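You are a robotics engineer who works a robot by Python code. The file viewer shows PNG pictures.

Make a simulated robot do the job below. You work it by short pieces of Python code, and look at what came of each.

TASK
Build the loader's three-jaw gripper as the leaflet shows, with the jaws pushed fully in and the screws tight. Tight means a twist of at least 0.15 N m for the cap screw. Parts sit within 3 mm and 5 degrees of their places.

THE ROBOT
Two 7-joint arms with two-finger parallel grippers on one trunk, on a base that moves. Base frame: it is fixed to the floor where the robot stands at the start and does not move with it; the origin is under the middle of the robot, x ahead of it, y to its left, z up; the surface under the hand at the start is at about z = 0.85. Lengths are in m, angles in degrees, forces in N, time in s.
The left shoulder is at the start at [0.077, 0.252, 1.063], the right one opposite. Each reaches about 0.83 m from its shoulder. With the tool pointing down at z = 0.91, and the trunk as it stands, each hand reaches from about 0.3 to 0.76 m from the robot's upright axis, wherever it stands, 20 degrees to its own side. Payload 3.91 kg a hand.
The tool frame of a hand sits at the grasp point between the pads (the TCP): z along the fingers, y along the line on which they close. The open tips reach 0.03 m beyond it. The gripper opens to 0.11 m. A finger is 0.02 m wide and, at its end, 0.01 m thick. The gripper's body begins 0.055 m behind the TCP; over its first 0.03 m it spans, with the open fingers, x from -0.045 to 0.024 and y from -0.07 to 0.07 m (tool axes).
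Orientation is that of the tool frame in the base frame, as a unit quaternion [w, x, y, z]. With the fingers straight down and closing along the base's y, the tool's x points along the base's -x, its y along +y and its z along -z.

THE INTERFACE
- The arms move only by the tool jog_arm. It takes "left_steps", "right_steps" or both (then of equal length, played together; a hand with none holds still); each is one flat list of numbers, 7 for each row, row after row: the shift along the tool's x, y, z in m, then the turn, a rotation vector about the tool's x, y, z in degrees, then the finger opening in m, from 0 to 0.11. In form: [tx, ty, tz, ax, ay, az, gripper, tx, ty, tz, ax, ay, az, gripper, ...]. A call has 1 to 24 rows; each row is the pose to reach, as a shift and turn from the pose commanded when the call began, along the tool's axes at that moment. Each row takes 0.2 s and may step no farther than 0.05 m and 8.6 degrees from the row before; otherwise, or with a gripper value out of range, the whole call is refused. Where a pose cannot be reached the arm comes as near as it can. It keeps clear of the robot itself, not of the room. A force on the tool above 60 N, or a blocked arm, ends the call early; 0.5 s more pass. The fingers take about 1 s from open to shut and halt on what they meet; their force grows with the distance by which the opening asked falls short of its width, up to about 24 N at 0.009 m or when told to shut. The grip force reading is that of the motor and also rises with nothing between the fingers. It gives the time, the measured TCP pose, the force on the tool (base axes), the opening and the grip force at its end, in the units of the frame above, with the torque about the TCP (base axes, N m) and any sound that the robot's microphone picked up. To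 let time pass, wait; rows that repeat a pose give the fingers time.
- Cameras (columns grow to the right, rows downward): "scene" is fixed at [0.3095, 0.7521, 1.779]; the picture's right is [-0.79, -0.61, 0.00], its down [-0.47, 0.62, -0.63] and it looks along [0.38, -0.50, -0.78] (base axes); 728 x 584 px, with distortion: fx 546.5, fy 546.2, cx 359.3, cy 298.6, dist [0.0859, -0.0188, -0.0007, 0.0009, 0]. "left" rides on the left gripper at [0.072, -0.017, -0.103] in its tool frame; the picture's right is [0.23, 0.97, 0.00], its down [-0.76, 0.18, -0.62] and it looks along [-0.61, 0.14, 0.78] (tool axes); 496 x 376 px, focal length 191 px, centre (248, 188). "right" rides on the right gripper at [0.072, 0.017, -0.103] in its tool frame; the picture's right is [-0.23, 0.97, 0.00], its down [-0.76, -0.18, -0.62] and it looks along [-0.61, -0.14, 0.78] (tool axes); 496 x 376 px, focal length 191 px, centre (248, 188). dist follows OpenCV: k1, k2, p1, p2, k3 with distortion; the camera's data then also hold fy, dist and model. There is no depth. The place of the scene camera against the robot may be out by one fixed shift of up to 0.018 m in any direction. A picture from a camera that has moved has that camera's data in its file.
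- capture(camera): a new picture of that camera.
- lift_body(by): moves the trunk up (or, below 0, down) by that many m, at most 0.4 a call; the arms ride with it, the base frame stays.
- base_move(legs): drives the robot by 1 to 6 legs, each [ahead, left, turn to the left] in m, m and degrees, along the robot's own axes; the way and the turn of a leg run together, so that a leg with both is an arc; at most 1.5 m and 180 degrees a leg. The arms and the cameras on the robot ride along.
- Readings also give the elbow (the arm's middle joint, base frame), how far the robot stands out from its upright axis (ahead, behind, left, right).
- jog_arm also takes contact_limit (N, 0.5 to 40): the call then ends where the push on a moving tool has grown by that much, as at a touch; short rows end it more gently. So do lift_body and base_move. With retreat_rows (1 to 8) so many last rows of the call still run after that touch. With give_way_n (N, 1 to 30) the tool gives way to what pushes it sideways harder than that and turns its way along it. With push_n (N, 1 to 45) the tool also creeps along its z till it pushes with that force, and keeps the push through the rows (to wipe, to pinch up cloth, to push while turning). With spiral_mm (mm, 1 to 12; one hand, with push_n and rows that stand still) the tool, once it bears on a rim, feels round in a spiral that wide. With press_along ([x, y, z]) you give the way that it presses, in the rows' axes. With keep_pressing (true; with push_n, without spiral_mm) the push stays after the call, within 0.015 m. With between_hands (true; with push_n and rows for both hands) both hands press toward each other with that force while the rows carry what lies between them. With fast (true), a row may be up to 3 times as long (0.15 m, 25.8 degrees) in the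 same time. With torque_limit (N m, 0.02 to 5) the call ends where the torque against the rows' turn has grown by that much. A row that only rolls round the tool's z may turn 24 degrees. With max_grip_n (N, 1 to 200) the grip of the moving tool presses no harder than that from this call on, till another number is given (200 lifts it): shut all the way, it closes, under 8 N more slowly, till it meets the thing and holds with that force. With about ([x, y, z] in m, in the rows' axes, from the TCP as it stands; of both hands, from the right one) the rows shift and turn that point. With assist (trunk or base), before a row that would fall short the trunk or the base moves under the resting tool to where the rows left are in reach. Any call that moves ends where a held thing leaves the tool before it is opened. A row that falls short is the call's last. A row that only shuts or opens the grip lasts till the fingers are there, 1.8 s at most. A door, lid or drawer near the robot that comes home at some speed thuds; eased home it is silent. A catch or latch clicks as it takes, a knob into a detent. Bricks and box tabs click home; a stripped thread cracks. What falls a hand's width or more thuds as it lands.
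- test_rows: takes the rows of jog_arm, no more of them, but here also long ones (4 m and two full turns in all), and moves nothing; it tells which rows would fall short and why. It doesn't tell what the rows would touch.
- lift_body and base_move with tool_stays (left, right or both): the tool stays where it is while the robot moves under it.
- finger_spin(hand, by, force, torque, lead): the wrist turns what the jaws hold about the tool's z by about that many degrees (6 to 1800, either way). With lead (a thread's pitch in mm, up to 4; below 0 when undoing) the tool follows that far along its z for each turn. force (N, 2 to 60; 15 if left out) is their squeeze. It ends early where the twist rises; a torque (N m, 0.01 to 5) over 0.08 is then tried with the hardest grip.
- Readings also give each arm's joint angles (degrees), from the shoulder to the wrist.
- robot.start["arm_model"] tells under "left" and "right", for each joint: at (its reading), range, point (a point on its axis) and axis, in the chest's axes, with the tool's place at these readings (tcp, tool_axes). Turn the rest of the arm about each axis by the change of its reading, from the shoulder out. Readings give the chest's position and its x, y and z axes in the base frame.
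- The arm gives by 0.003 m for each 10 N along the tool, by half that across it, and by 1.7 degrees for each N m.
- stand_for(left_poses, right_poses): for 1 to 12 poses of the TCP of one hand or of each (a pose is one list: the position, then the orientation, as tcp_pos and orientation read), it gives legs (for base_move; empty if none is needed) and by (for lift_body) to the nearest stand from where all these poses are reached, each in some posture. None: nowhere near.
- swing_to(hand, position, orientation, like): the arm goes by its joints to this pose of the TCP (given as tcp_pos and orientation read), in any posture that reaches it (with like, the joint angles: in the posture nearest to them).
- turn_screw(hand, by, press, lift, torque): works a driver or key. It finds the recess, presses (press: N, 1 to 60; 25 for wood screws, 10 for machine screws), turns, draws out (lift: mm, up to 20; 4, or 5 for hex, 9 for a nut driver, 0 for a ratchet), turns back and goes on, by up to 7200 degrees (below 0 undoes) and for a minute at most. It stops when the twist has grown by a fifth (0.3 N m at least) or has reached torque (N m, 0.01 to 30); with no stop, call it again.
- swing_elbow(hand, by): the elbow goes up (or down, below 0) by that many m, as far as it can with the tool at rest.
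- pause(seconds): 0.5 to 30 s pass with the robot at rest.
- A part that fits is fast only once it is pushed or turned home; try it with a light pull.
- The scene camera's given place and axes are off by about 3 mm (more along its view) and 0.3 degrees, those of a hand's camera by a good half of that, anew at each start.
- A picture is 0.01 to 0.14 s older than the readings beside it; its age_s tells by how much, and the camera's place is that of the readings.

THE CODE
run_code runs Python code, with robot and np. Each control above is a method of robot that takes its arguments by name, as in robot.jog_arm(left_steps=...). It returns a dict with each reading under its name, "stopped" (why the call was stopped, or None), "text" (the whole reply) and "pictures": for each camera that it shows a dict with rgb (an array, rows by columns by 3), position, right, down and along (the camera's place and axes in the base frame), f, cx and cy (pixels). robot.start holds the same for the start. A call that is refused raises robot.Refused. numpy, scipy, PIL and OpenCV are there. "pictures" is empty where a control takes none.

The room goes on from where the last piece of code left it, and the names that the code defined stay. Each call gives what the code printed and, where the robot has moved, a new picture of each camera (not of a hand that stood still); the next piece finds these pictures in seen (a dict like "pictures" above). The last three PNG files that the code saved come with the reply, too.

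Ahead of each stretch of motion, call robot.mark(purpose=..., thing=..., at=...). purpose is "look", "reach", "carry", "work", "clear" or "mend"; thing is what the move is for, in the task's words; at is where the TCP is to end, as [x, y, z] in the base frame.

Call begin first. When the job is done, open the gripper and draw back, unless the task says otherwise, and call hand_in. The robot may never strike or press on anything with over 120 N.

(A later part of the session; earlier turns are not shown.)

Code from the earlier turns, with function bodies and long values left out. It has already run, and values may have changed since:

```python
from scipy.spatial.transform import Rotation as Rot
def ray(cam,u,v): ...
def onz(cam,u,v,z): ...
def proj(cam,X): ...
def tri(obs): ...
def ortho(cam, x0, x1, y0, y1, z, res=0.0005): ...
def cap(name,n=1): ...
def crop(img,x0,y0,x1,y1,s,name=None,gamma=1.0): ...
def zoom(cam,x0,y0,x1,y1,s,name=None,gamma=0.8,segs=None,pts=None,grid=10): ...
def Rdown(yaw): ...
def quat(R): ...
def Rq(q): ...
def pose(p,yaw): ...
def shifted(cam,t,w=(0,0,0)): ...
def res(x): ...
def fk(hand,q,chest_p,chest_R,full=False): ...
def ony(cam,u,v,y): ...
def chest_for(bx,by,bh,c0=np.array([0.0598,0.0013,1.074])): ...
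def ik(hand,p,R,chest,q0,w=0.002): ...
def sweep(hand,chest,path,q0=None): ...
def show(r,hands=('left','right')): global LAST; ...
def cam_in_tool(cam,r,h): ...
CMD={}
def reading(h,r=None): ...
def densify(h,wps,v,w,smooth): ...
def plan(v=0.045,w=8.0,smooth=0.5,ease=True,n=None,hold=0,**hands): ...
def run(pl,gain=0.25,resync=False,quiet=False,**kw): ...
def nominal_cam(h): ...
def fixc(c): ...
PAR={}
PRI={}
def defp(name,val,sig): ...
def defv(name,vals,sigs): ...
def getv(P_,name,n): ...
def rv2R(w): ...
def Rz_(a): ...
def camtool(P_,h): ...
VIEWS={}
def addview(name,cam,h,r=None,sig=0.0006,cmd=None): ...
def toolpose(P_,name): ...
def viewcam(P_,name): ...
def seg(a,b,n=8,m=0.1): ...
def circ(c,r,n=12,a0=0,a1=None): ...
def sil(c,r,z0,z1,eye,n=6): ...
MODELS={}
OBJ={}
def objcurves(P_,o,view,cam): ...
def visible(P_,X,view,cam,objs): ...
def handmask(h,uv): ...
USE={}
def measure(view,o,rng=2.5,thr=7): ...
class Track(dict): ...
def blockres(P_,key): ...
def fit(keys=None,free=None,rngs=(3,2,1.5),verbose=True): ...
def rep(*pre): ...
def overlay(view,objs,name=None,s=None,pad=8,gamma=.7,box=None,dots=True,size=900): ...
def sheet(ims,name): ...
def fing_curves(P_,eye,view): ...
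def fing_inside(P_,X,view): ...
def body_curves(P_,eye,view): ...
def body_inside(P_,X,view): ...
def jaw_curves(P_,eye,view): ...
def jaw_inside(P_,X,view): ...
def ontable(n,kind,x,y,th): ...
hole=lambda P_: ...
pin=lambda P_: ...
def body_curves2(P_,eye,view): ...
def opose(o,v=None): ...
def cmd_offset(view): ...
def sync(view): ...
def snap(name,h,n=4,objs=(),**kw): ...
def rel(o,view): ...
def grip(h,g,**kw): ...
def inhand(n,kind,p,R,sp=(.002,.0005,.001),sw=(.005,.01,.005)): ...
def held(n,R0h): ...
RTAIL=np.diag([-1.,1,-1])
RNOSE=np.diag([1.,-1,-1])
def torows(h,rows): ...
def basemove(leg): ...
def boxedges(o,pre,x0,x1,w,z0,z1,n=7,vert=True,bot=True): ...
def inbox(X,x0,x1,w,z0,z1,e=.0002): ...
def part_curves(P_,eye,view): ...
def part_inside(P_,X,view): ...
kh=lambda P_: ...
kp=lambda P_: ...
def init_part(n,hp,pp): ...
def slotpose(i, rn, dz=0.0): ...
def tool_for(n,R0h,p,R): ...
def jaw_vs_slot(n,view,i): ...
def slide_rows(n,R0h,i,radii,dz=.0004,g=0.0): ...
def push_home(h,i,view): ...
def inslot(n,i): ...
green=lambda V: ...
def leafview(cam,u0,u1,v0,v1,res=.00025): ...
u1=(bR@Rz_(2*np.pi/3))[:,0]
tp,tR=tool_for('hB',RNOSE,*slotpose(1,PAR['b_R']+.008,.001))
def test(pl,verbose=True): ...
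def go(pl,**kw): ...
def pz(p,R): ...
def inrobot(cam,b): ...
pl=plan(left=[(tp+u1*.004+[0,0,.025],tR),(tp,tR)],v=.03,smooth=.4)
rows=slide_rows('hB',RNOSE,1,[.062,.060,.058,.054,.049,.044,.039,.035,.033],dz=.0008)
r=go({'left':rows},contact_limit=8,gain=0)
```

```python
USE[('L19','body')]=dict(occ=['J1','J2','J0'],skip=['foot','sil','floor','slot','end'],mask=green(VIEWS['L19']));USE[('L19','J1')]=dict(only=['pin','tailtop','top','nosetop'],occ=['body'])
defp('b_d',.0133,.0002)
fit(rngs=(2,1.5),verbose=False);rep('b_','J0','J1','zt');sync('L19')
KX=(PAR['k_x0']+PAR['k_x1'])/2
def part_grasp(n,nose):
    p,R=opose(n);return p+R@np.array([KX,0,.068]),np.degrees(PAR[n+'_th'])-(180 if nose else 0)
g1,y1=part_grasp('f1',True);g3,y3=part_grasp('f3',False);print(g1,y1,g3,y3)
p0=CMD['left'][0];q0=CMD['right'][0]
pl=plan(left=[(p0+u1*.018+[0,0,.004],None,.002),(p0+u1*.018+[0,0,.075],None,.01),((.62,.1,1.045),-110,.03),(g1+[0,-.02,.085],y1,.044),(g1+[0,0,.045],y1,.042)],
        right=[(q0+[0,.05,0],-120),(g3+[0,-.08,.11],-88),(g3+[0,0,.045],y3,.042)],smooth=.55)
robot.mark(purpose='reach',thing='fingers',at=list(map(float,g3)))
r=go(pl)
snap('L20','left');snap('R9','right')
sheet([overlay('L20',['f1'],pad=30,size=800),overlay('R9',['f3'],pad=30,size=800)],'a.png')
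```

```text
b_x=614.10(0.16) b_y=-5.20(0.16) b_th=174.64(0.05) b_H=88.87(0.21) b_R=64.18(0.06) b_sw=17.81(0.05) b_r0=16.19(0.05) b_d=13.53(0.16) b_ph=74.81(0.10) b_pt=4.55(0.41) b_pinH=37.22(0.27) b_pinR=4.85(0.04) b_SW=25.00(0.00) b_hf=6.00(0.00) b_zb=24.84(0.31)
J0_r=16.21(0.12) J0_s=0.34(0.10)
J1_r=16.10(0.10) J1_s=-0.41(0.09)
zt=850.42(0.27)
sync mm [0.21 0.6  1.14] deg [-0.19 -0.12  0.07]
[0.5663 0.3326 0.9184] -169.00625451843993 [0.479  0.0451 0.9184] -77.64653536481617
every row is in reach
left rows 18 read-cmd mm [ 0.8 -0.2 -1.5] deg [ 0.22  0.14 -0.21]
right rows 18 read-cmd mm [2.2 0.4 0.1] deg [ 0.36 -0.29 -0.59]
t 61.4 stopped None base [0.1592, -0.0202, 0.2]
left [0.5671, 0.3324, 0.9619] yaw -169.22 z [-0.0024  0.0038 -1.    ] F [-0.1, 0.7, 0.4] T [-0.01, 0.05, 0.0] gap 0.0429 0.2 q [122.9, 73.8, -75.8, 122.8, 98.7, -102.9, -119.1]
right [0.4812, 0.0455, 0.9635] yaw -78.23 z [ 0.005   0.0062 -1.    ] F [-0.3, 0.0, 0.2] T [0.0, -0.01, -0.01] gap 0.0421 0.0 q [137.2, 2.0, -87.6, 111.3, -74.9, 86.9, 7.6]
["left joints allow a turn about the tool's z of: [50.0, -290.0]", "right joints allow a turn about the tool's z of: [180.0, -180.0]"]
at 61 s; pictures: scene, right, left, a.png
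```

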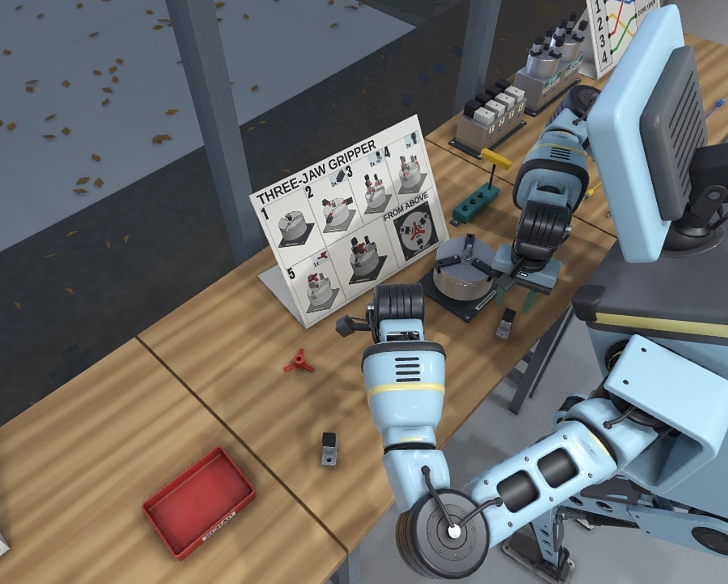

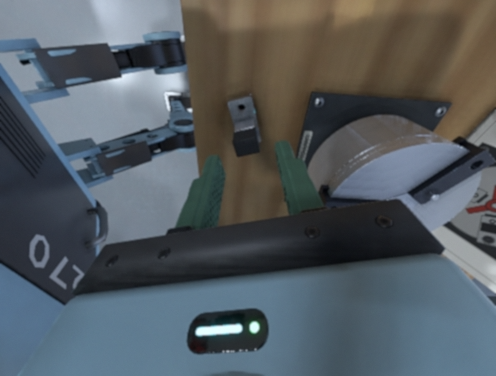

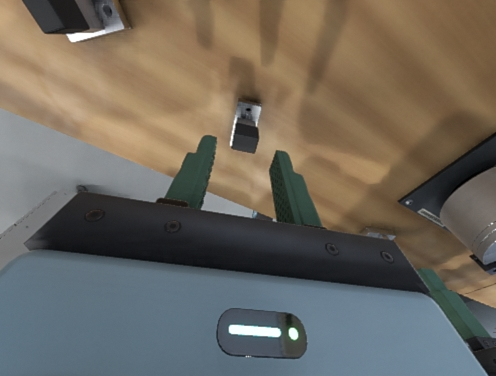

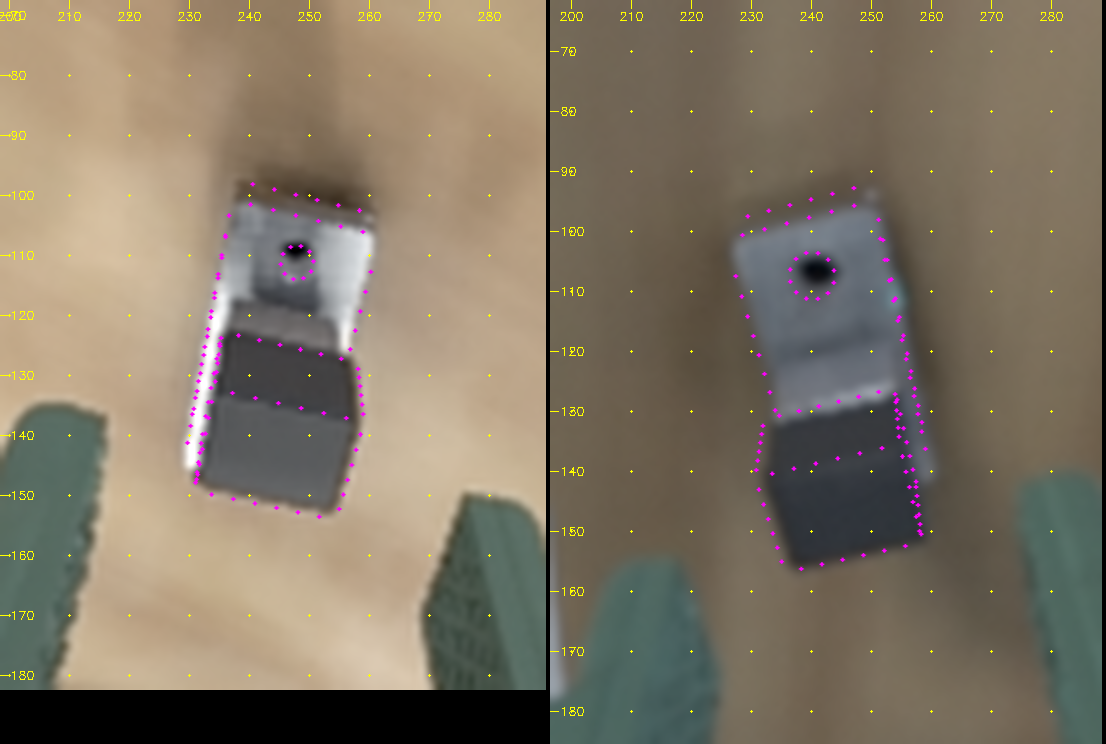

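```python
USE[('L20','f1')]=dict(skip=['hole','pin']);USE[('R9','f3')]=dict(skip=['hole','pin']);USE[('R9','body')]=dict(occ=['J0','J2'],skip=['slot','end','floor','pin'],mask=green(VIEWS['R9']));USE[('R9','J2')]=dict(occ=['body'],skip=['hole','fl']);USE[('R9','fing')]=dict();USE[('L20','f2')]=dict(skip=['hole','pin'])
fit(rngs=(2,1.5),verbose=False);rep('k_','f1','f2','f3','J2','right','left');sync('L20');sync('R9')
KX=(PAR['k_x0']+PAR['k_x1'])/2
g1,y1=part_grasp('f1',True);g3,y3=part_grasp('f3',False)
r=go(plan(left=[(g1+[0,0,.02],y1,.038),(g1,y1,.036)],right=[(g3+[0,0,.02],y3,.038),(g3,y3,.036)],v=.025,smooth=.3))
snap('L21','left');snap('R10','right')
def check(view,o,**u):
    USE[(view,o)]=dict(mask=green(VIEWS[view]),**u);fit([(view,o)],free=[view+'_'],rngs=(3,2,1.5))
    rr=blockres(PAR,(view,o));print(o,'in tool',np.round(rel(o,view)[0]*1000,1));return len(rr)>35 and np.median(np.abs(rr))<.8
ok=check('L21','f1',skip=['hole','pin'])&check('R10','f3',skip=['hole','pin'])
sheet([overlay('L21',['f1'],pad=30,size=800),overlay('R10',['f3'],pad=30,size=800)],'a.png')
if ok:
    sync('L21');sync('R10')
    r=run({h:[(CMD[h][0],CMD[h][1],0.0)] for h in ('left','right')},gain=0)
    snap('L22','left');snap('R11','right')
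    a=rel('f1','L21')[0];inhand('h1','part',[a[0],0,a[2]],RNOSE,sp=(.002,.0005,.0003))
    a=rel('f3','R10')[0];inhand('h3','part',[a[0],0,a[2]],RTAIL,sp=(.002,.0005,.0003))
    for v,o in (('L22','h1'),('R11','h3')): USE[(v,o)]=dict(mask=green(VIEWS[v]),skip=['hole','pin'])
    fit(rngs=(2.5,1.5),verbose=False);rep('h1','h3')
    sheet([overlay('L22',['h1'],pad=30,size=800),overlay('R11',['h3'],pad=30,size=800)],'b.png')
```

```text
k_tail=8.99(0.13) k_nose=40.31(0.14) k_W=24.76(0.09) k_H=12.88(0.15) k_hr=3.82(0.08) k_px=33.15(0.19) k_pr=2.75(0.11) k_x0=12.62(0.12) k_x1=28.33(0.12) k_w=21.24(0.08) k_z0=38.53(0.19) k_z1=60.55(0.17) k_sx0=14.00(0.00) k_sx1=27.00(0.00) k_sw=19.00(0.00)
f1_x=546.28(0.24) f1_y=328.73(0.23) f1_th=11.08(0.19)
f2_x=584.42(0.29) f2_y=491.40(0.31) f2_th=-55.57(0.19)
f3_x=474.83(0.21) f3_y=64.98(0.23) f3_th=-77.79(0.33)
J2_r=16.49(0.18) J2_s=-0.14(0.23)
right_t0=1.02(0.17) right_t1=-0.77(0.13) right_t2=1.70(0.32) right_w0=-0.08(0.04) right_w1=0.30(0.05) right_w2=-0.13(0.05) right_f=-1.38(1.40)
left_t0=-2.28(0.16) left_t1=2.82(0.11) left_t2=3.12(0.29) left_w0=-0.23(0.04) left_w1=0.07(0.05) left_w2=-0.02(0.04) left_f=-0.15(1.16)
sync mm [ 1.08  0.45 -0.45] deg [ 0.11  0.13 -0.08]
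sync mm [1.31 0.71 0.67] deg [ 0.2  -0.17 -0.42]
every row is in reach
left rows 4 read-cmd mm [-0.6 -1.8  1.7] deg [-0.22 -0.14 -0.3 ]
right rows 4 read-cmd mm [-1.  -0.1  1.2] deg [-0.43  0.2  -0.03]
t 62.9 stopped None base [0.1592, -0.0202, 0.2]
left [0.5658, 0.3309, 0.9201] yaw -169.22 z [ 0.0024 -0.0038 -1.    ] F [-1.1, 0.1, -0.1] T [0.01, 0.03, 0.02] gap 0.0363 0.0 q [117.5, 75.2, -77.8, 124.7, 93.7, -97.0, -119.6]
right [0.4782, 0.0449, 0.9196] yaw -77.82 z [-0.0035 -0.0075 -1.    ] F [0.3, 0.1, 0.4] T [-0.01, -0.03, 0.02] gap 0.0361 0.2 q [133.3, 1.3, -92.1, 112.6, -79.7, 84.2, 8.4]
["left joints allow a turn about the tool's z of: [50.0, -290.0]", "right joints allow a turn about the tool's z of: [180.0, -180.0]"]
{'L21/f1': (89, 0.22)}
f1 in tool [-20.8  -0.8  69.5]
{'R10/f3': (83, 0.19)}
f3 in tool [20.4  0.7 69.1]
sync mm [ 0.46 -0.16  1.16] deg [-0.15 -0.12 -0.24]
sync mm [-0.23  0.45  0.92] deg [-0.3   0.15 -0.04]
left rows 1 read-cmd mm [-0.9 -1.1  0.1] deg [-0.02  0.02  0.14]
right rows 1 read-cmd mm [-0.4 -0.5  0.1] deg [-0.02 -0.   -0.07]
t 63.5 stopped None base [0.1592, -0.0202, 0.2]
left [0.5658, 0.331, 0.9201] yaw -169.09 z [ 0.0024 -0.0038 -1.    ] F [0.2, 0.6, -0.3] T [0.05, -0.04, -0.01] gap 0.0213 24.3 q [117.5, 75.2, -77.8, 124.8, 93.7, -97.0, -119.5]
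right [0.4783, 0.0449, 0.9197] yaw -77.91 z [-0.0035 -0.0075 -1.    ] F [0.3, 0.4, 0.0] T [0.04, -0.01, 0.01] gap 0.0217 23.6 q [133.3, 1.3, -92.1, 112.6, -79.7, 84.2, 8.5]
["left joints allow a turn about the tool's z of: [50.0, -290.0]", "right joints allow a turn about the tool's z of: [180.0, -180.0]"]
h1_p0=-20.57(0.28) h1_p1=0.06(0.17) h1_p2=69.58(0.29) h1_w0=-0.08(0.27) h1_w1=0.08(0.29) h1_w2=-0.05(0.26)
h3_p0=20.26(0.31) h3_p1=0.20(0.13) h3_p2=69.12(0.28) h3_w0=-0.02(0.24) h3_w1=0.03(0.47) h3_w2=-0.04(0.26)
at 64 s; pictures: scene, right, left, a.png, b.png
```

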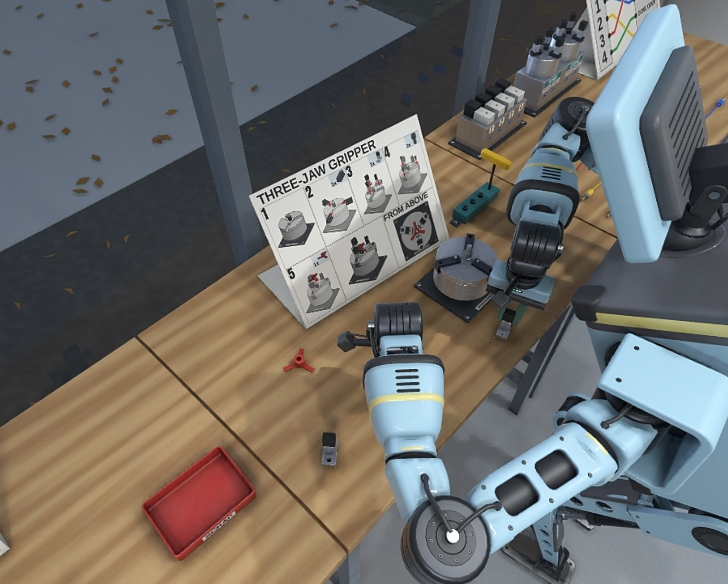

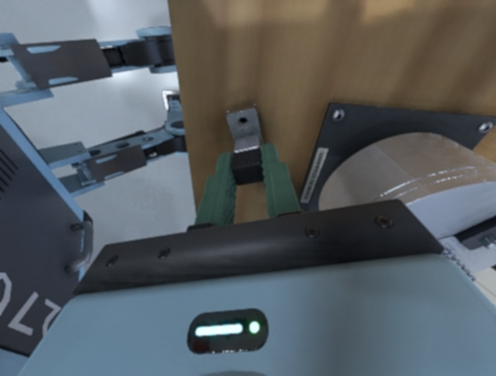

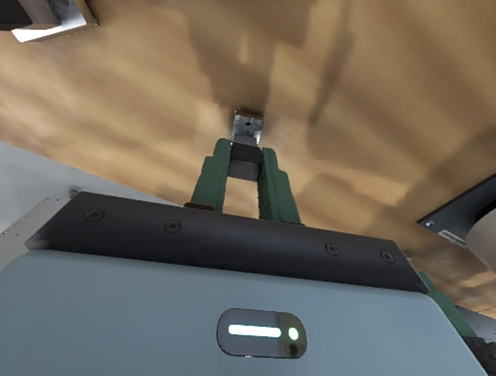

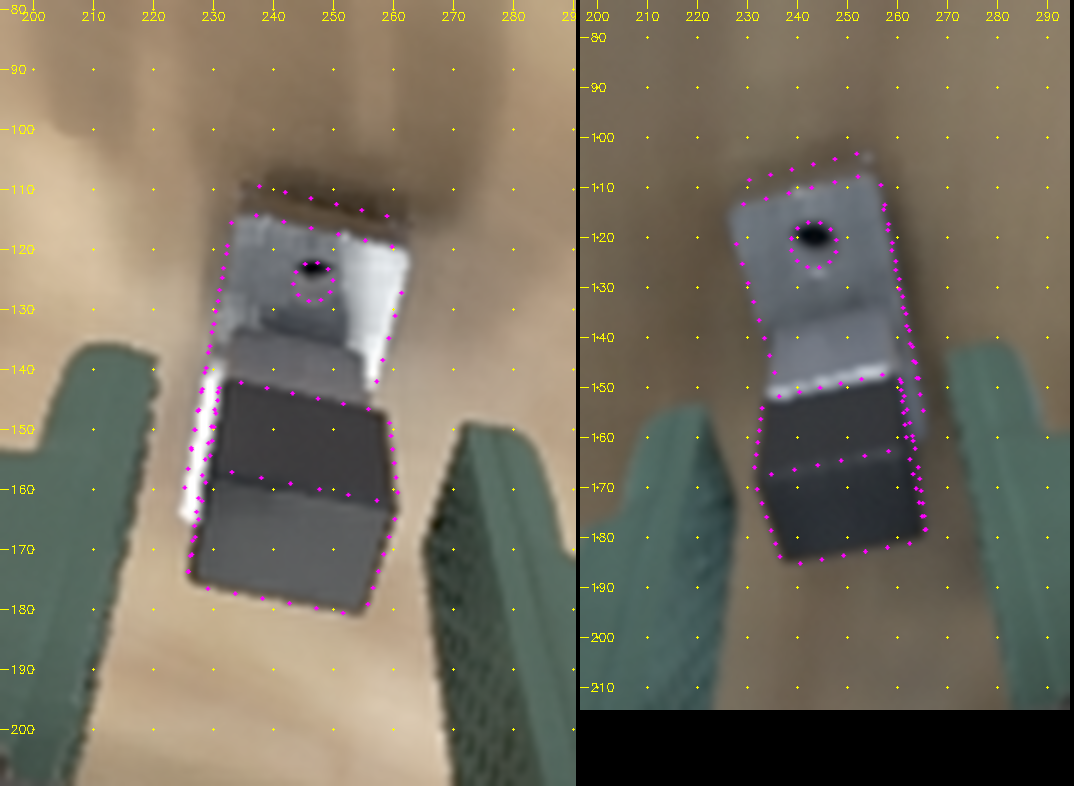

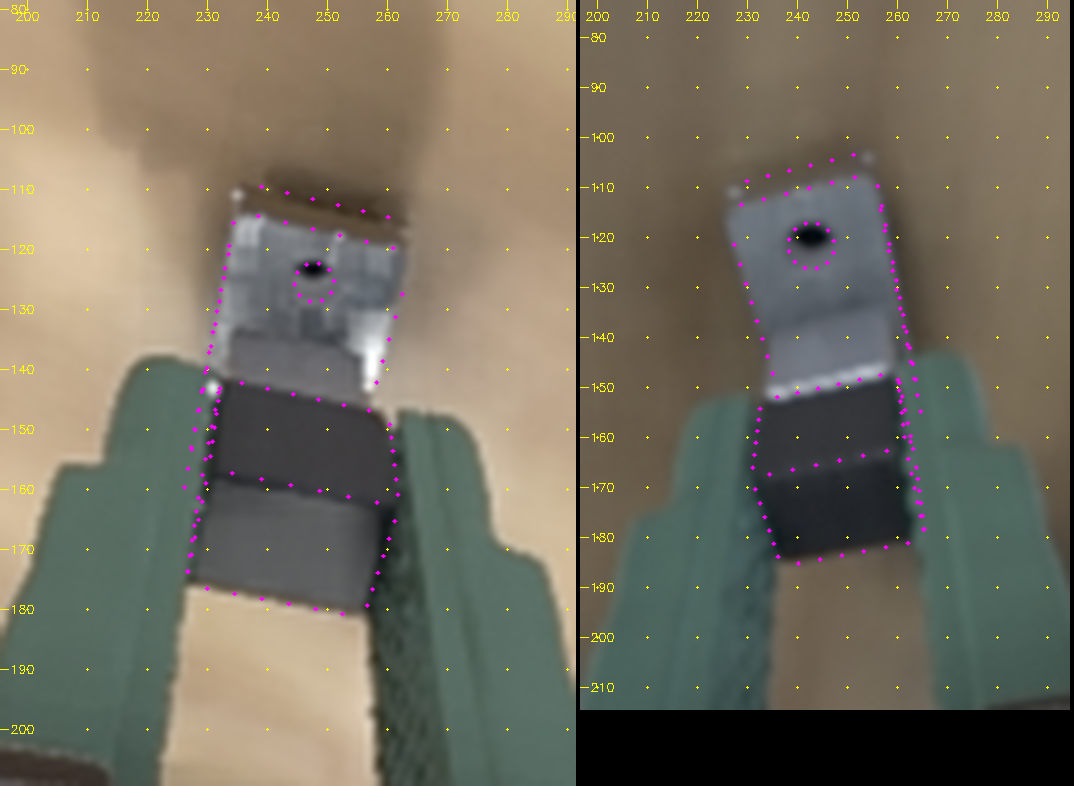

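```python
def seat(J,dz=0.0):
    p,R=opose(J);return p+R@np.array([0,0,PAR['j_H']+dz]),R
tp,tR=tool_for('h3',RTAIL,*seat('J2',.011));print(tp)
p0=CMD['left'][0];q0=CMD['right'][0]
pl=plan(right=[(q0+[0,0,.09],None),((.53,.06,1.06),-95),((.62,.055,1.06),-120),(tp+[0,0,.018],tR),(tp,tR)],left=[(p0+[0,0,.06],None),((.56,.32,1.05),-135)],smooth=.45)
robot.mark(purpose='carry',thing='finger onto the far-left jaw',at=list(map(float,tp-[0,0,.011])))
r=go(pl)
snap('R12','right')
def part_vs_jaw(n,view,J):
    p,R=opose(n,view);q,Q=seat(J)
    a=Q.T@(p+R@np.array([.033,0,0])-q)-[.033,0,0];b=Q.T@(p-q)
    print('at pin mm',np.round(a*1000,2),'at screw hole',np.round(b*1000,2),'turn deg',np.round(np.degrees(Rot.from_matrix(Q.T@R).as_rotvec()),2))
    return a,b
USE[('R12','body')]=dict(occ=['h3','J0','J1','J2'],skip=['slot','end','floor'],mask=green(VIEWS['R12']));USE[('R12','h3')]=dict(skip=['hole','pin'],mask=green(VIEWS['R12']))
for J in ('J0','J1','J2'): USE[('R12',J)]=dict(occ=['h3','body'],skip=['hole','fl'],mask=green(VIEWS['R12']))
fit(rngs=(2.5,1.5),verbose=False);rep('R12','h3','J0','J1','J2');part_vs_jaw('h3','R12','J2')
overlay('R12',['h3','body','J0','J1','J2'],'a.png',box=[140,40,350,230],s=6)
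```

```text
[0.6371 0.0274 1.0251]
every row is in reach
right rows 11 read-cmd mm [ 0.9 -0.5 -2.9] deg [ 0.02 -0.03  0.17]
left rows 11 read-cmd mm [-0.5 -0.9 -0.7] deg [-0.04  0.11  0.39]
t 66.1 stopped None base [0.1592, -0.0202, 0.2]
right [0.638, 0.0269, 1.0222] yaw -125.23 z [ 0.  0. -1.] F [-0.4, 0.3, -1.8] T [-0.02, 0.0, -0.01] gap 0.0216 24.2 q [140.6, 4.1, -90.3, 81.7, -71.3, 93.7, 23.5]
left [0.5595, 0.3191, 1.0493] yaw -134.61 z [-0.0018 -0.0008 -1.    ] F [-0.2, 0.1, -2.4] T [0.01, 0.03, -0.03] gap 0.0215 23.9 q [131.6, 68.7, -70.5, 119.0, 108.3, -113.1, -80.0]
["left joints allow a turn about the tool's z of: [90.0, -250.0]", "right joints allow a turn about the tool's z of: [170.0, -190.0]"]
R12_t0=-0.30(0.23) R12_t1=0.25(0.22) R12_t2=0.79(0.30) R12_w0=-0.00(0.06) R12_w1=0.01(0.06) R12_w2=-0.01(0.07)
h3_p0=19.86(0.24) h3_p1=0.08(0.11) h3_p2=69.22(0.27) h3_w0=-0.00(0.23) h3_w1=-0.71(0.36) h3_w2=-0.06(0.25)
J0_r=16.18(0.12) J0_s=0.36(0.09)
J1_r=16.06(0.10) J1_s=-0.42(0.09)
J2_r=16.17(0.17) J2_s=-0.14(0.23)
at pin mm [-0.6   1.43  9.75] at screw hole [-0.59  1.3   9.34] turn deg [-0.08 -0.71  0.22]
at 66 s; pictures: scene, right, left, a.png
```

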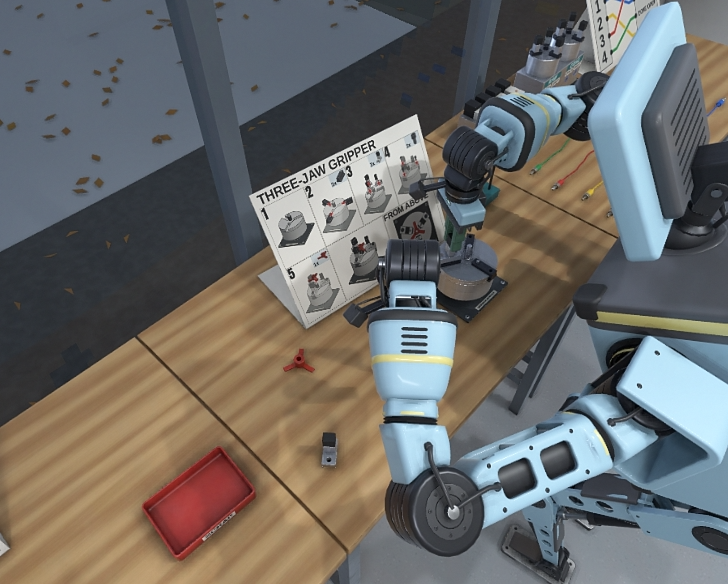

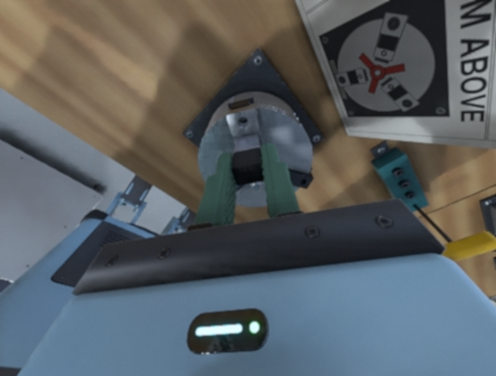

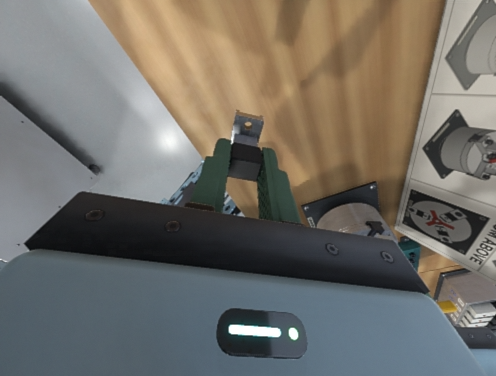

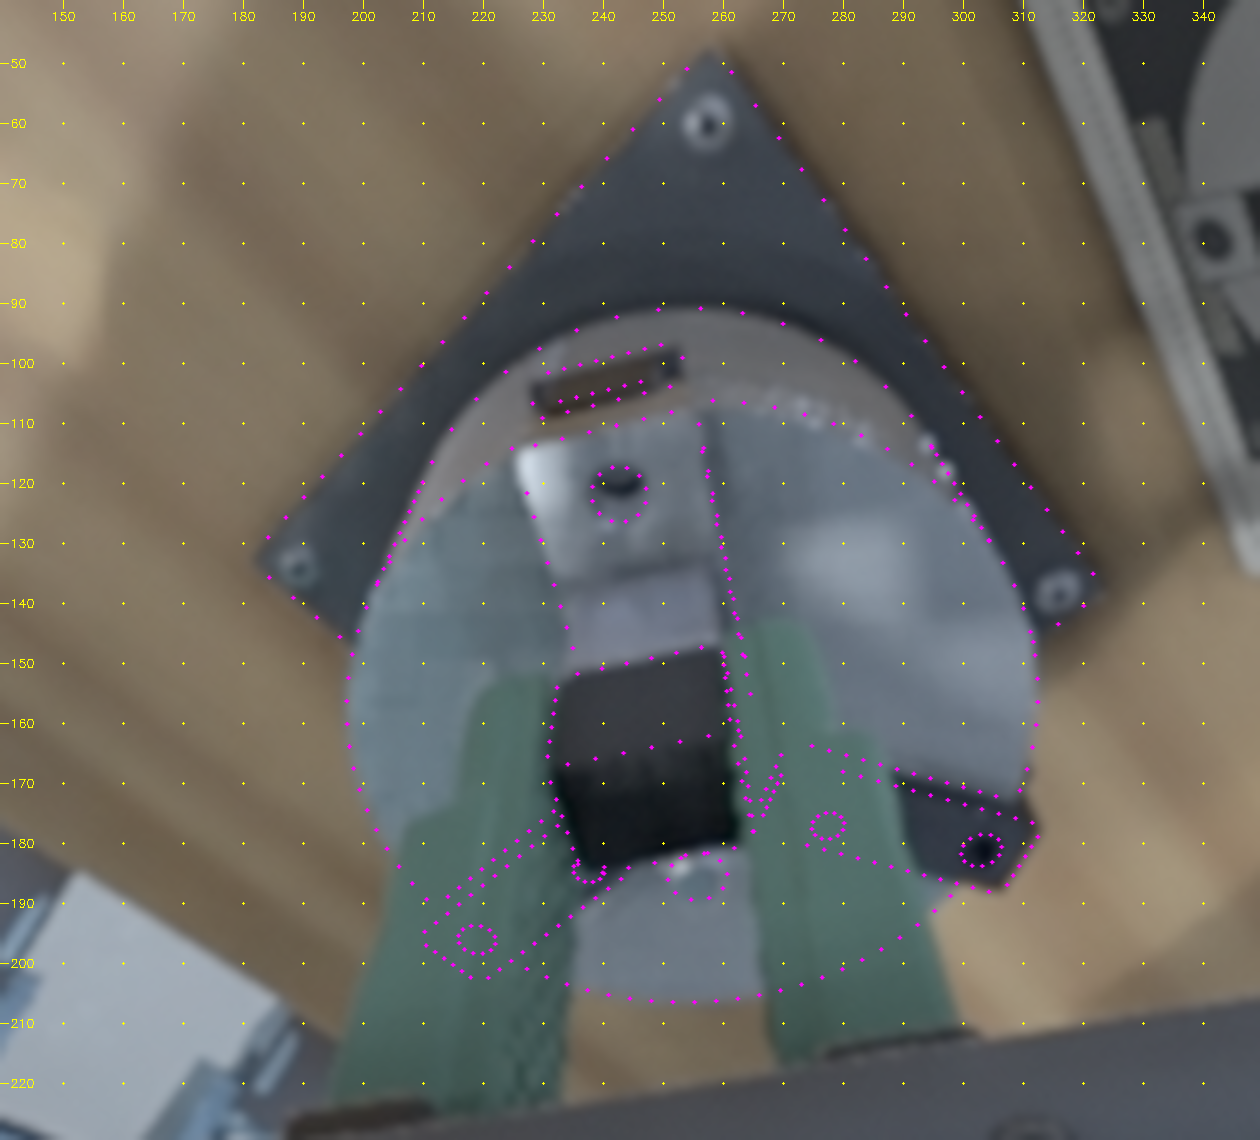

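```python
USE[('R12','h3')]['skip']+=['bbot']
fit(rngs=(1.5,),verbose=False);rep('h3');part_vs_jaw('h3','R12','J2');print(np.degrees(Rot.from_matrix(rel('f3','R10')[1]@RTAIL.T).as_rotvec()))
sync('R12')
def down_rows(n,R0h,J,hs,g=0.0): return [(*tool_for(n,R0h,*seat(J,z)),g) for z in hs]
rows=down_rows('h3',RTAIL,'J2',[.0088,.0078,.0065,.005,.003,.001,-.001,-.0025])
r=go({'right':rows},contact_limit=7,gain=0)
snap('R13','right')
def fit_place(view,n,J,others=()):
    occ=[n,'J0','J1','J2']+list(others)
    USE[(view,'body')]=dict(occ=occ,skip=['slot','end','floor'],mask=green(VIEWS[view]));USE[(view,n)]=dict(skip=['hole','pin','bbot'],mask=green(VIEWS[view]))
    for j in ('J0','J1','J2'): USE[(view,j)]=dict(occ=occ+['body'],skip=['hole','fl'],mask=green(VIEWS[view]))
    fit([k for k in USE if k[0]==view or k[1]==n],free=[view+'_',n+'_'],rngs=(2.5,1.5),verbose=False);rep(n+'_');return part_vs_jaw(n,view,J)
fit_place('R13','h3','J2')
overlay('R13',['h3','body','J0','J1','J2'],'a.png',box=[180,70,330,220],s=7)
```

```text
h3_p0=20.07(0.27) h3_p1=0.12(0.11) h3_p2=69.21(0.27) h3_w0=-0.04(0.22) h3_w1=-0.39(0.42) h3_w2=-0.07(0.25)
at pin mm [-0.86  1.47  9.52] at screw hole [-0.86  1.33  9.3 ] turn deg [-0.04 -0.38  0.24]
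[-0.2956  0.3587 -0.2175]
sync mm [ 1.39 -0.35 -0.91] deg [0.06 0.04 0.16]
every row is in reach
right rows 8 read-cmd mm [-0.5 -0.4  1.1] deg [-0.08 -0.06  0.21]
t 68.2 stopped None base [0.1592, -0.0202, 0.2]
right [0.6363, 0.0263, 1.0126] yaw -125.23 z [ 0.0044  0.0045 -1.    ] F [0.4, 0.2, -2.1] T [-0.04, 0.05, 0.02] gap 0.0216 23.9 q [139.7, 4.6, -90.8, 83.5, -72.2, 92.4, 24.5]
["right joints allow a turn about the tool's z of: [160.0, -200.0]"]
h3_p0=19.95(0.18) h3_p1=0.12(0.09) h3_p2=69.28(0.26) h3_w0=-0.02(0.20) h3_w1=-0.54(0.36) h3_w2=-0.10(0.24)
at pin mm [-0.08 -0.41 -1.07] at screw hole [-0.08 -0.55 -1.18] turn deg [ 0.15 -0.19  0.24]
at 68 s; pictures: scene, right, a.png
```

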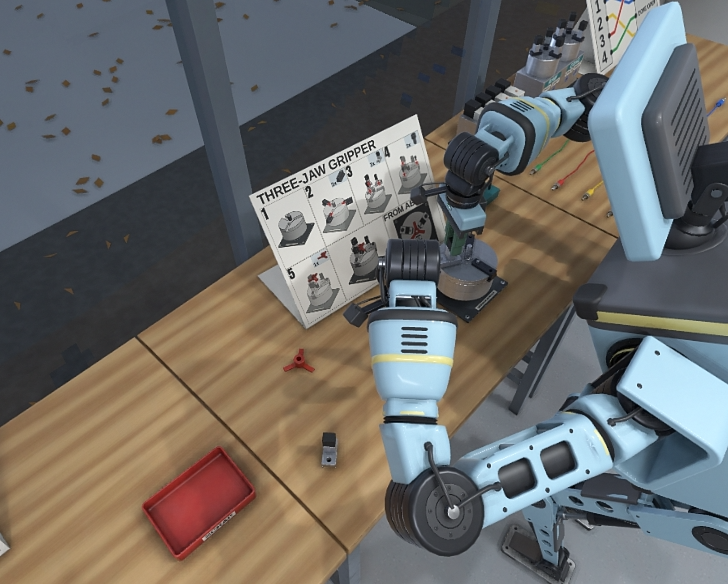

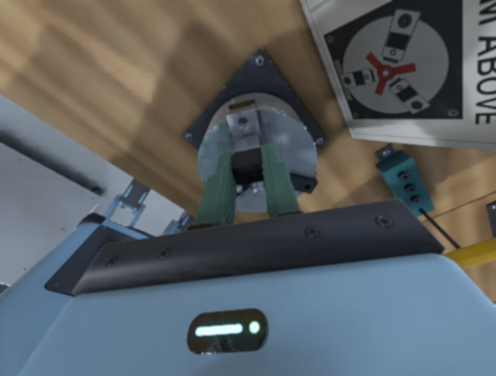

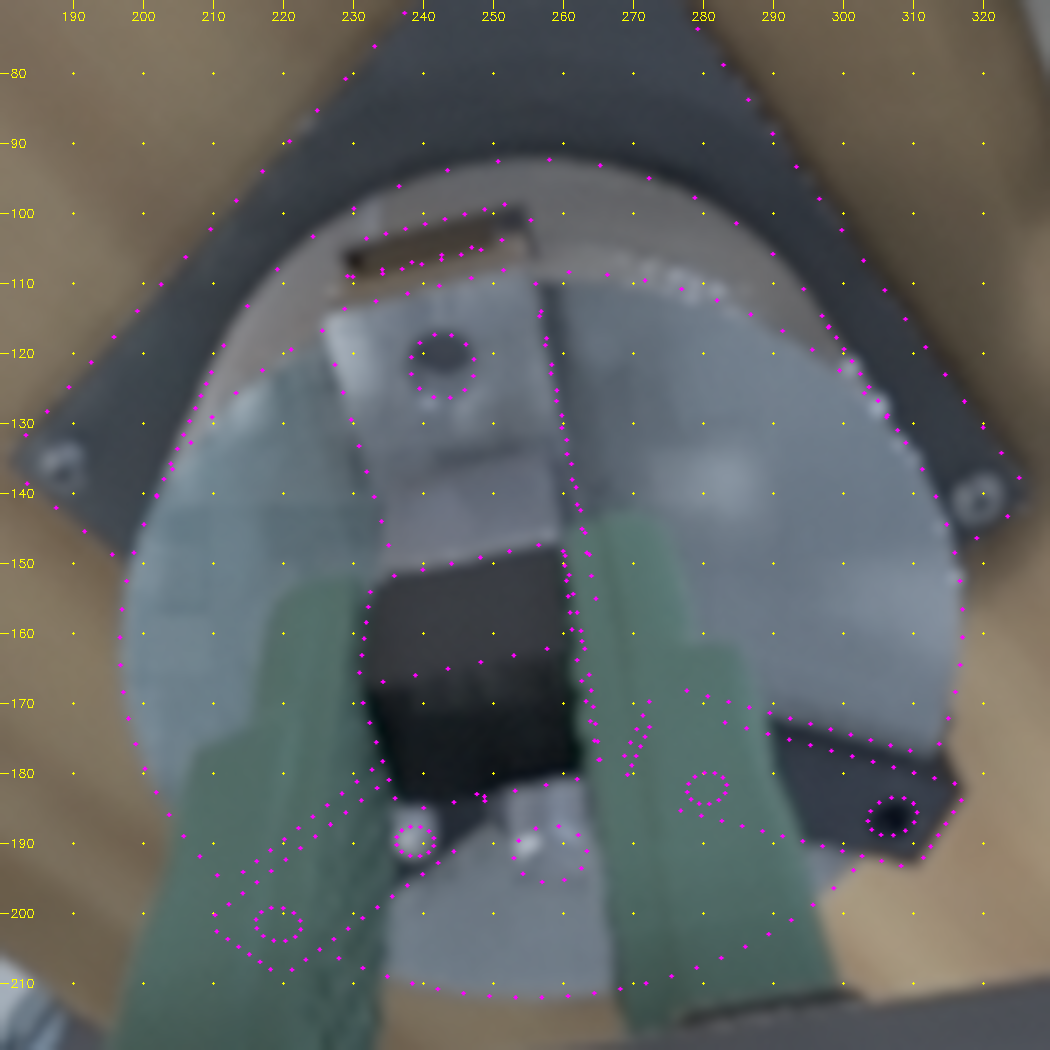

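```python
p0,R0_,_=CMD['right']
r=go({'right':[(p0-[0,0,d],R0_,0.0) for d in (.001,.002,.003,.004,.005)]},contact_limit=7,gain=0)
snap('R14','right');fit_place('R14','h3','J2')
overlay('R14',['h3','body','J0','J1','J2'],'a.png',box=[210,85,290,150],s=12,dots=False)
```

```text
every row is in reach
right rows 5 read-cmd mm [-1.8 -0.7  5.3] deg [-0.08 -0.06  0.21]
t 69.9 stopped stopped in row 5 (right hand): the force on the tool changed by as much as was asked; the commanded pose now lies on the row's line, as far along as the tool got base [0.1592, -0.0202, 0.2]
right [0.635, 0.026, 1.0118] yaw -125.23 z [ 0.0044  0.0045 -1.    ] F [-0.2, -0.1, 1.0] T [-0.04, 0.02, 0.0] gap 0.0216 23.9 q [139.7, 4.6, -90.8, 83.7, -72.3, 92.3, 24.6]
["right joints allow a turn about the tool's z of: [170.0, -200.0]", "stopped in row 5 (right hand): the force on the tool changed by as much as was asked; the commanded pose now lies on the row's line, as far along as the tool got"]
h3_p0=19.85(0.16) h3_p1=0.12(0.08) h3_p2=69.33(0.25) h3_w0=-0.02(0.19) h3_w1=-0.69(0.33) h3_w2=-0.13(0.23)
at pin mm [ 0.48 -0.5  -1.67] at screw hole [ 0.48 -0.68 -1.86] turn deg [ 0.1  -0.32  0.3 ]
at 70 s; pictures: scene, a.png
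```

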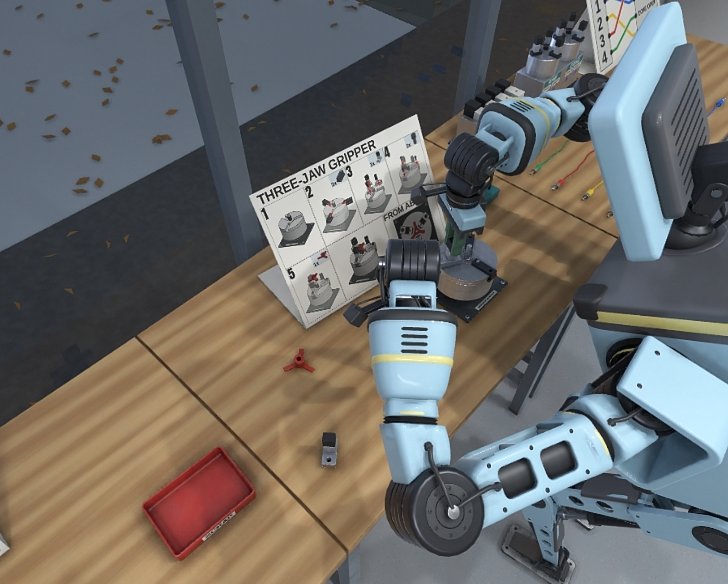

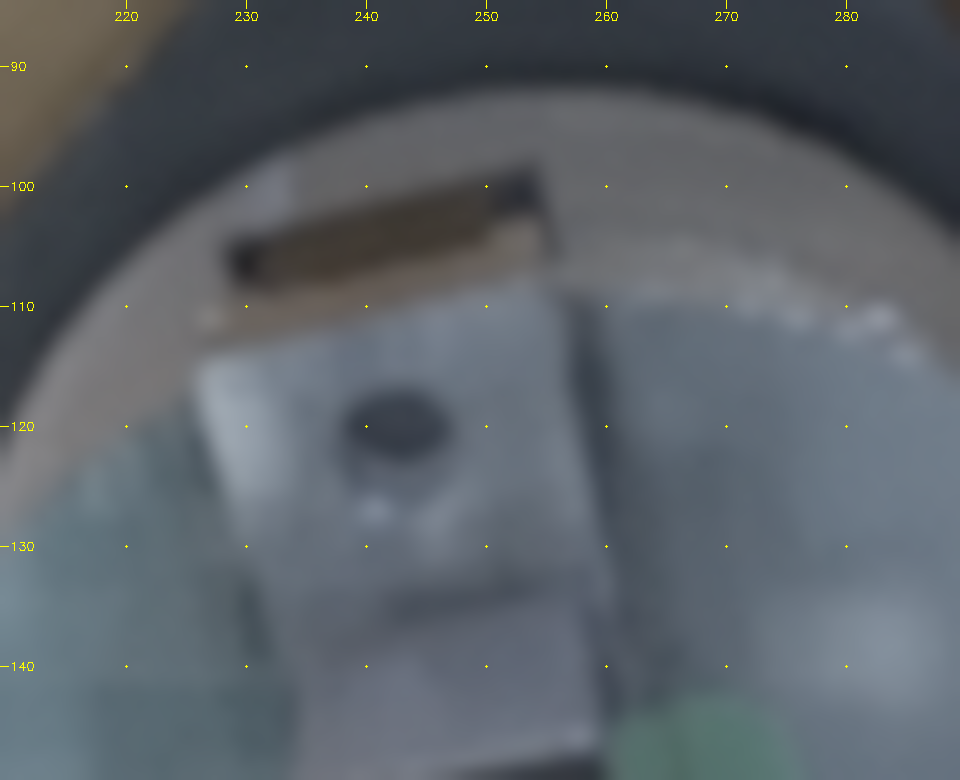

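```python
zoom(viewcam(PAR,'R3'),340,0,480,190,6,'a.png',.6)
zoom(viewcam(PAR,'R12'),360,130,496,275,7,'b.png',.7)
for n,v,s_ in [('hr',.006,.001),('hh',.008,.002),('z',.03,.003),('sr',.003,.001)]: defp('s_'+n,v,s_)
def screw_curves(P_,eye,view):
    r=P_['s_hr'];h=P_['s_hh'];o={'topO':circ([0,0,h],r,16),'botO':circ([0,0,0],r,16)}
    for j,c in enumerate(sil(np.zeros(3),r,0,h,eye,3)): o[f'sil{j}']=c
    return o
def screw_inside(P_,X,view):
    return (np.hypot(X[:,0],X[:,1])<P_['s_hr']-.0002)&(X[:,2]>0)&(X[:,2]<P_['s_hh']-.0002)
MODELS['screw']=(screw_curves,screw_inside)
c2_,c3_,Sc=viewcam(PAR,'R2'),viewcam(PAR,'R3'),viewcam(PAR,'S0')
for n,a,b,c in [('s1',(352.8,111.2),(408.5,151.5),(464.6,205.8)),('s2',(351.6,75.6),(417.5,99.5),(472.3,199.8)),('s3',(349.8,31.2),(429.5,24.5),(480,193.5))]:
    X,e_=tri([(c2_,*a),(c3_,*b),(Sc,*c)]);print(n,X,e_)
    defp(n+'_x',X[0],.01);defp(n+'_y',X[1],.01)
    OBJ[n]=('screw',lambda P_,v,n=n:(np.array([P_[n+'_x'],P_[n+'_y'],P_['zt']+P_['s_z']]),np.eye(3)))
print('keyfoot',tri([(viewcam(PAR,'R1'),210.6,157.8),(Sc,488.5,188.6),(viewcam(PAR,'R0'),229.2,212.6)]))
```

```text
s1 [ 0.7265 -0.2025  0.8837] [array([-0.8 , -0.02]), array([0.88, 0.49]), array([0.16, 0.07])]
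s2 [ 0.7231 -0.2339  0.8829] [array([-0.67,  0.16]), array([0.25, 0.57]), array([0.24, 0.02])]
s3 [ 0.7202 -0.2657  0.8829] [array([-0.52,  0.22]), array([0.36, 0.27]), array([0.15, 0.  ])]
keyfoot (array([ 0.7157, -0.3021,  0.877 ]), [array([0.05, 0.25]), array([ 0.13, -0.19]), array([ 0.11, -0.3 ])])
at 70 s; pictures: a.png, b.png
```

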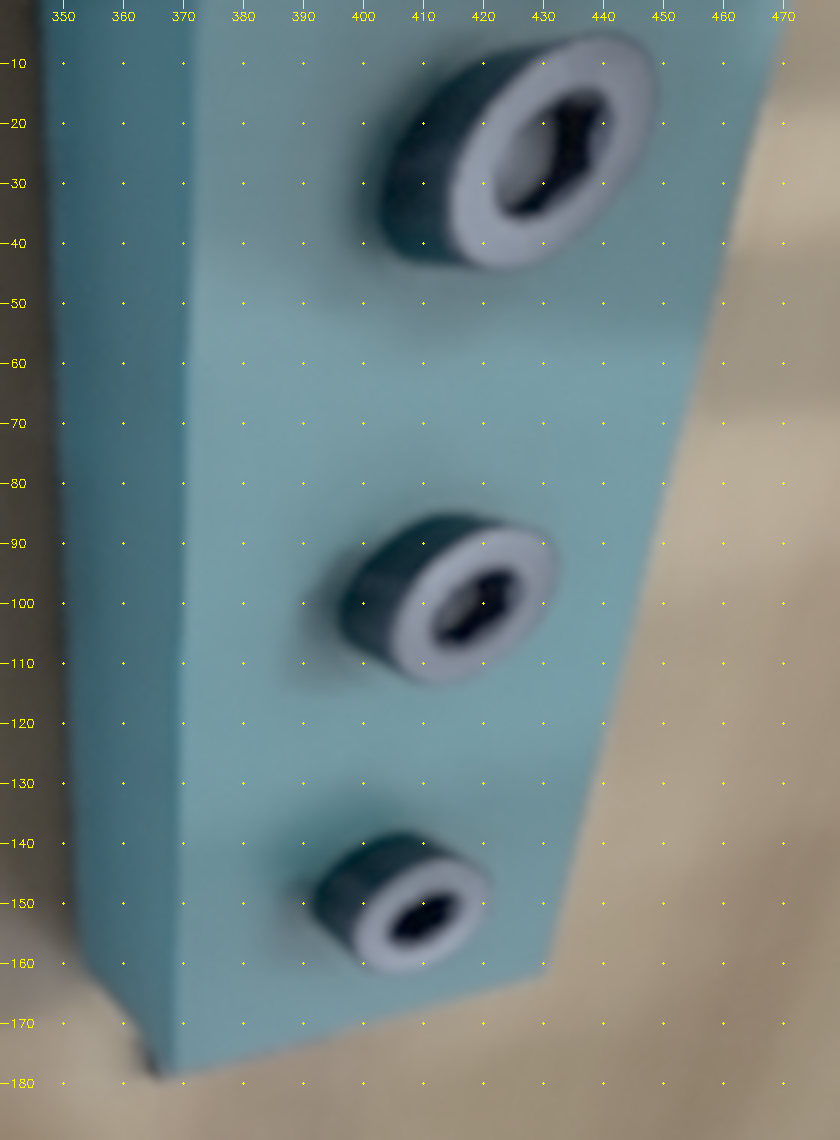

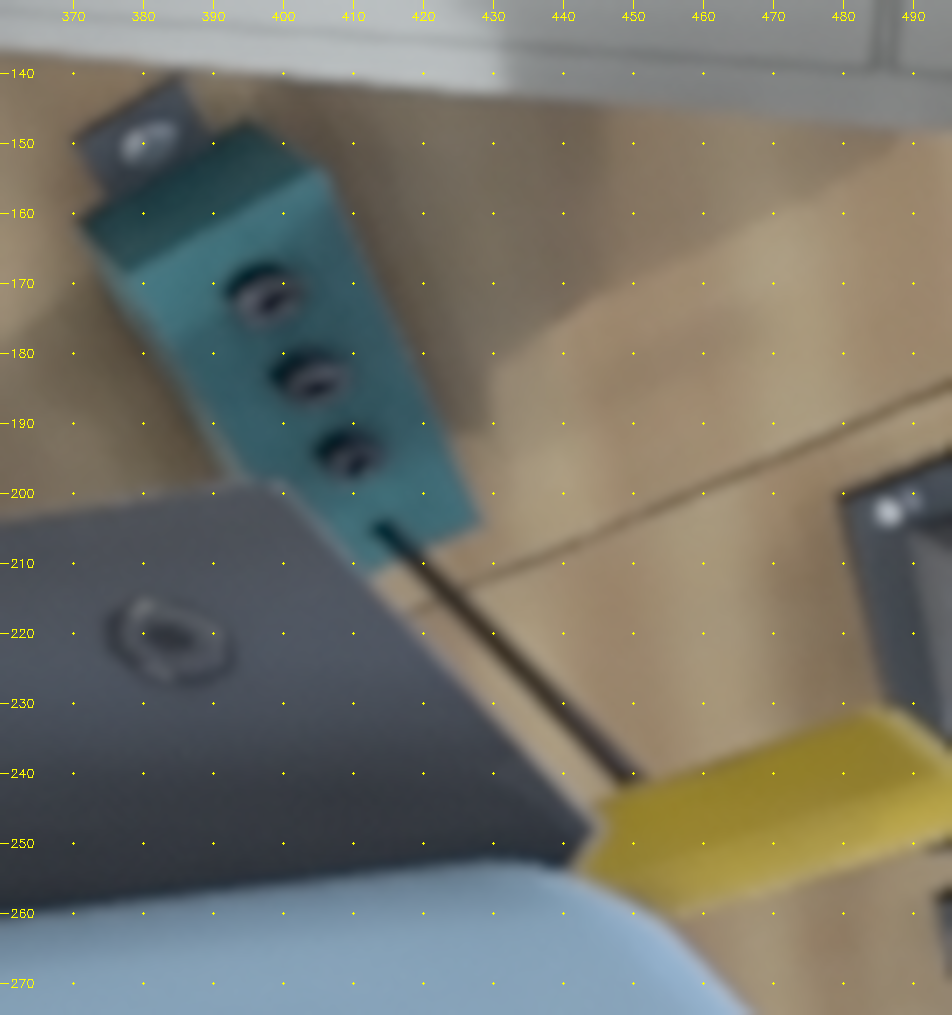

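```python
PAR['s_z']=.0255;PRI['s_z']=(.0255,.003);PAR['s_hr']=.0058;PAR['s_hh']=.007
for n,v,s_ in [('x',.7213,.01),('y',-.2505,.01),('th',np.radians(84.6),.05),('L',.07,.01),('W',.019,.005)]: defp('hd_'+n,v,s_)
def holder_curves(P_,eye,view):
    o={};boxedges(o,'h',-P_['hd_L'],P_['hd_L'],P_['hd_W'],0,P_['s_z'],8,False,False);return o
MODELS['holder']=(holder_curves,lambda P_,X,v:inbox(X,-P_['hd_L'],P_['hd_L'],P_['hd_W'],0,P_['s_z']))
OBJ['holder']=('holder',lambda P_,v:(np.array([P_['hd_x'],P_['hd_y'],P_['zt']]),Rz_(P_['hd_th'])))
# key: origin at the handle's middle, x along the handle
for n,v,s_ in [('L',.039,.004),('W',.009,.002),('H',.009,.002),('len',.115,.0),('r',.0022,.001),('c',.0012,0)]: defp('y_'+n,v,s_)
def key_curves(P_,eye,view):
    L,W,H,c=P_['y_L'],P_['y_W'],P_['y_H'],P_['y_c'];o={}
    # silhouette edges of the handle, taken as a box with rounded edges
    ang=np.arctan2(eye[2],eye[1]);rr=.004
    for j,s_ in enumerate((1,-1)):
        n=np.array([np.cos(ang+s_*np.pi/2),np.sin(ang+s_*np.pi/2)]);q=np.sign(n)*[W-rr,H-rr]+n*rr
        o[f'long{j}']=seg([-L,q[0],q[1]],[L,q[0],q[1]],14,.12)
    for j,s_ in enumerate((1,-1)):
        ex=eye[0]-s_*L;a=np.arctan2(eye[2],ex);n=np.array([np.cos(a+np.pi/2),np.sin(a+np.pi/2)]);n*=np.sign(n[0])*s_
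        q=np.array([s_*(L-rr),np.sign(n[1])*(H-rr)])+n*rr
        o[f'end{j}']=seg([q[0],-W,q[1]],[q[0],W,q[1]],4,.3)
    for j,cc in enumerate(sil(np.zeros(3),P_['y_r'],-.088,-H,eye,12)): o[f'shaft{j}']=cc
    return o
def key_inside(P_,X,view): return inbox(X,-P_['y_L'],P_['y_L'],P_['y_W'],-P_['y_H'],P_['y_H'],.0022)
MODELS['key']=(key_curves,key_inside)
defv('key_p',[.7153,-.2995,.97],.01);defv('key_w',[0,0,0],.03);defp('key_th',np.radians(-5),0)
OBJ['key']=('key',lambda P_,v:(getv(P_,'key_p',3),rv2R(getv(P_,'key_w',3))@Rz_(P_['key_th'])))
for v in ('R2','R3','R12','S0','R1'):
    for n in ('s1','s2','s3'):
        if v in('R2','R3'): USE[(v,n)]=dict()
    USE[(v,'holder')]=dict(occ=['s1','s2','s3','key'])
for v in ('R12','R13','S0','R1','R5'): USE[(v,'key')]=dict(skip=['shaft'] if v in('R1','R5') else [])
fit(rngs=(4,3,2,1.5),verbose=False);rep('s_','s1','s2','s3','hd_','y_','key','right','zt')
sheet([overlay('R3',['s1','s2','s3','holder'],box=[340,0,480,190],s=5),overlay('R12',['s1','s2','s3','holder','key'],box=[360,130,496,275],s=6)],'a.png')
sheet([overlay('S0',['s1','s2','s3','holder','key'],size=700),overlay('R1',['s1','s2','s3','holder','key'],size=700),overlay('R5',['key'],box=[210,0,320,40],s=5)],'b.png')
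```

```text
s_hr=6.11(0.04) s_hh=7.64(0.15) s_z=25.06(0.28) s_sr=3.00(0.00)
s1_x=725.67(0.28) s1_y=-201.22(0.32)
s2_x=722.63(0.28) s2_y=-233.24(0.31)
s3_x=719.62(0.30) s3_y=-265.07(0.31)
hd_x=720.94(0.27) hd_y=-251.33(0.39) hd_th=84.57(0.16) hd_L=70.27(0.28) hd_W=19.94(0.07)
y_L=39.69(0.48) y_W=9.16(0.31) y_H=9.98(0.31) y_len=115.00(0.00) y_r=2.85(0.20) y_c=1.20(0.00)
key_p0=715.75(0.43) key_p1=-298.42(0.44) key_p2=969.17(0.48) key_w0=-1.39(1.28) key_w1=0.15(0.55) key_w2=-0.81(0.56) key_th=-5.00(0.00)
right_t0=0.99(0.16) right_t1=-0.85(0.12) right_t2=1.47(0.29) right_w0=-0.12(0.04) right_w1=0.33(0.04) right_w2=-0.12(0.04) right_f=-1.43(1.28)
zt=850.46(0.25)
at 70 s; pictures: a.png, b.png
```

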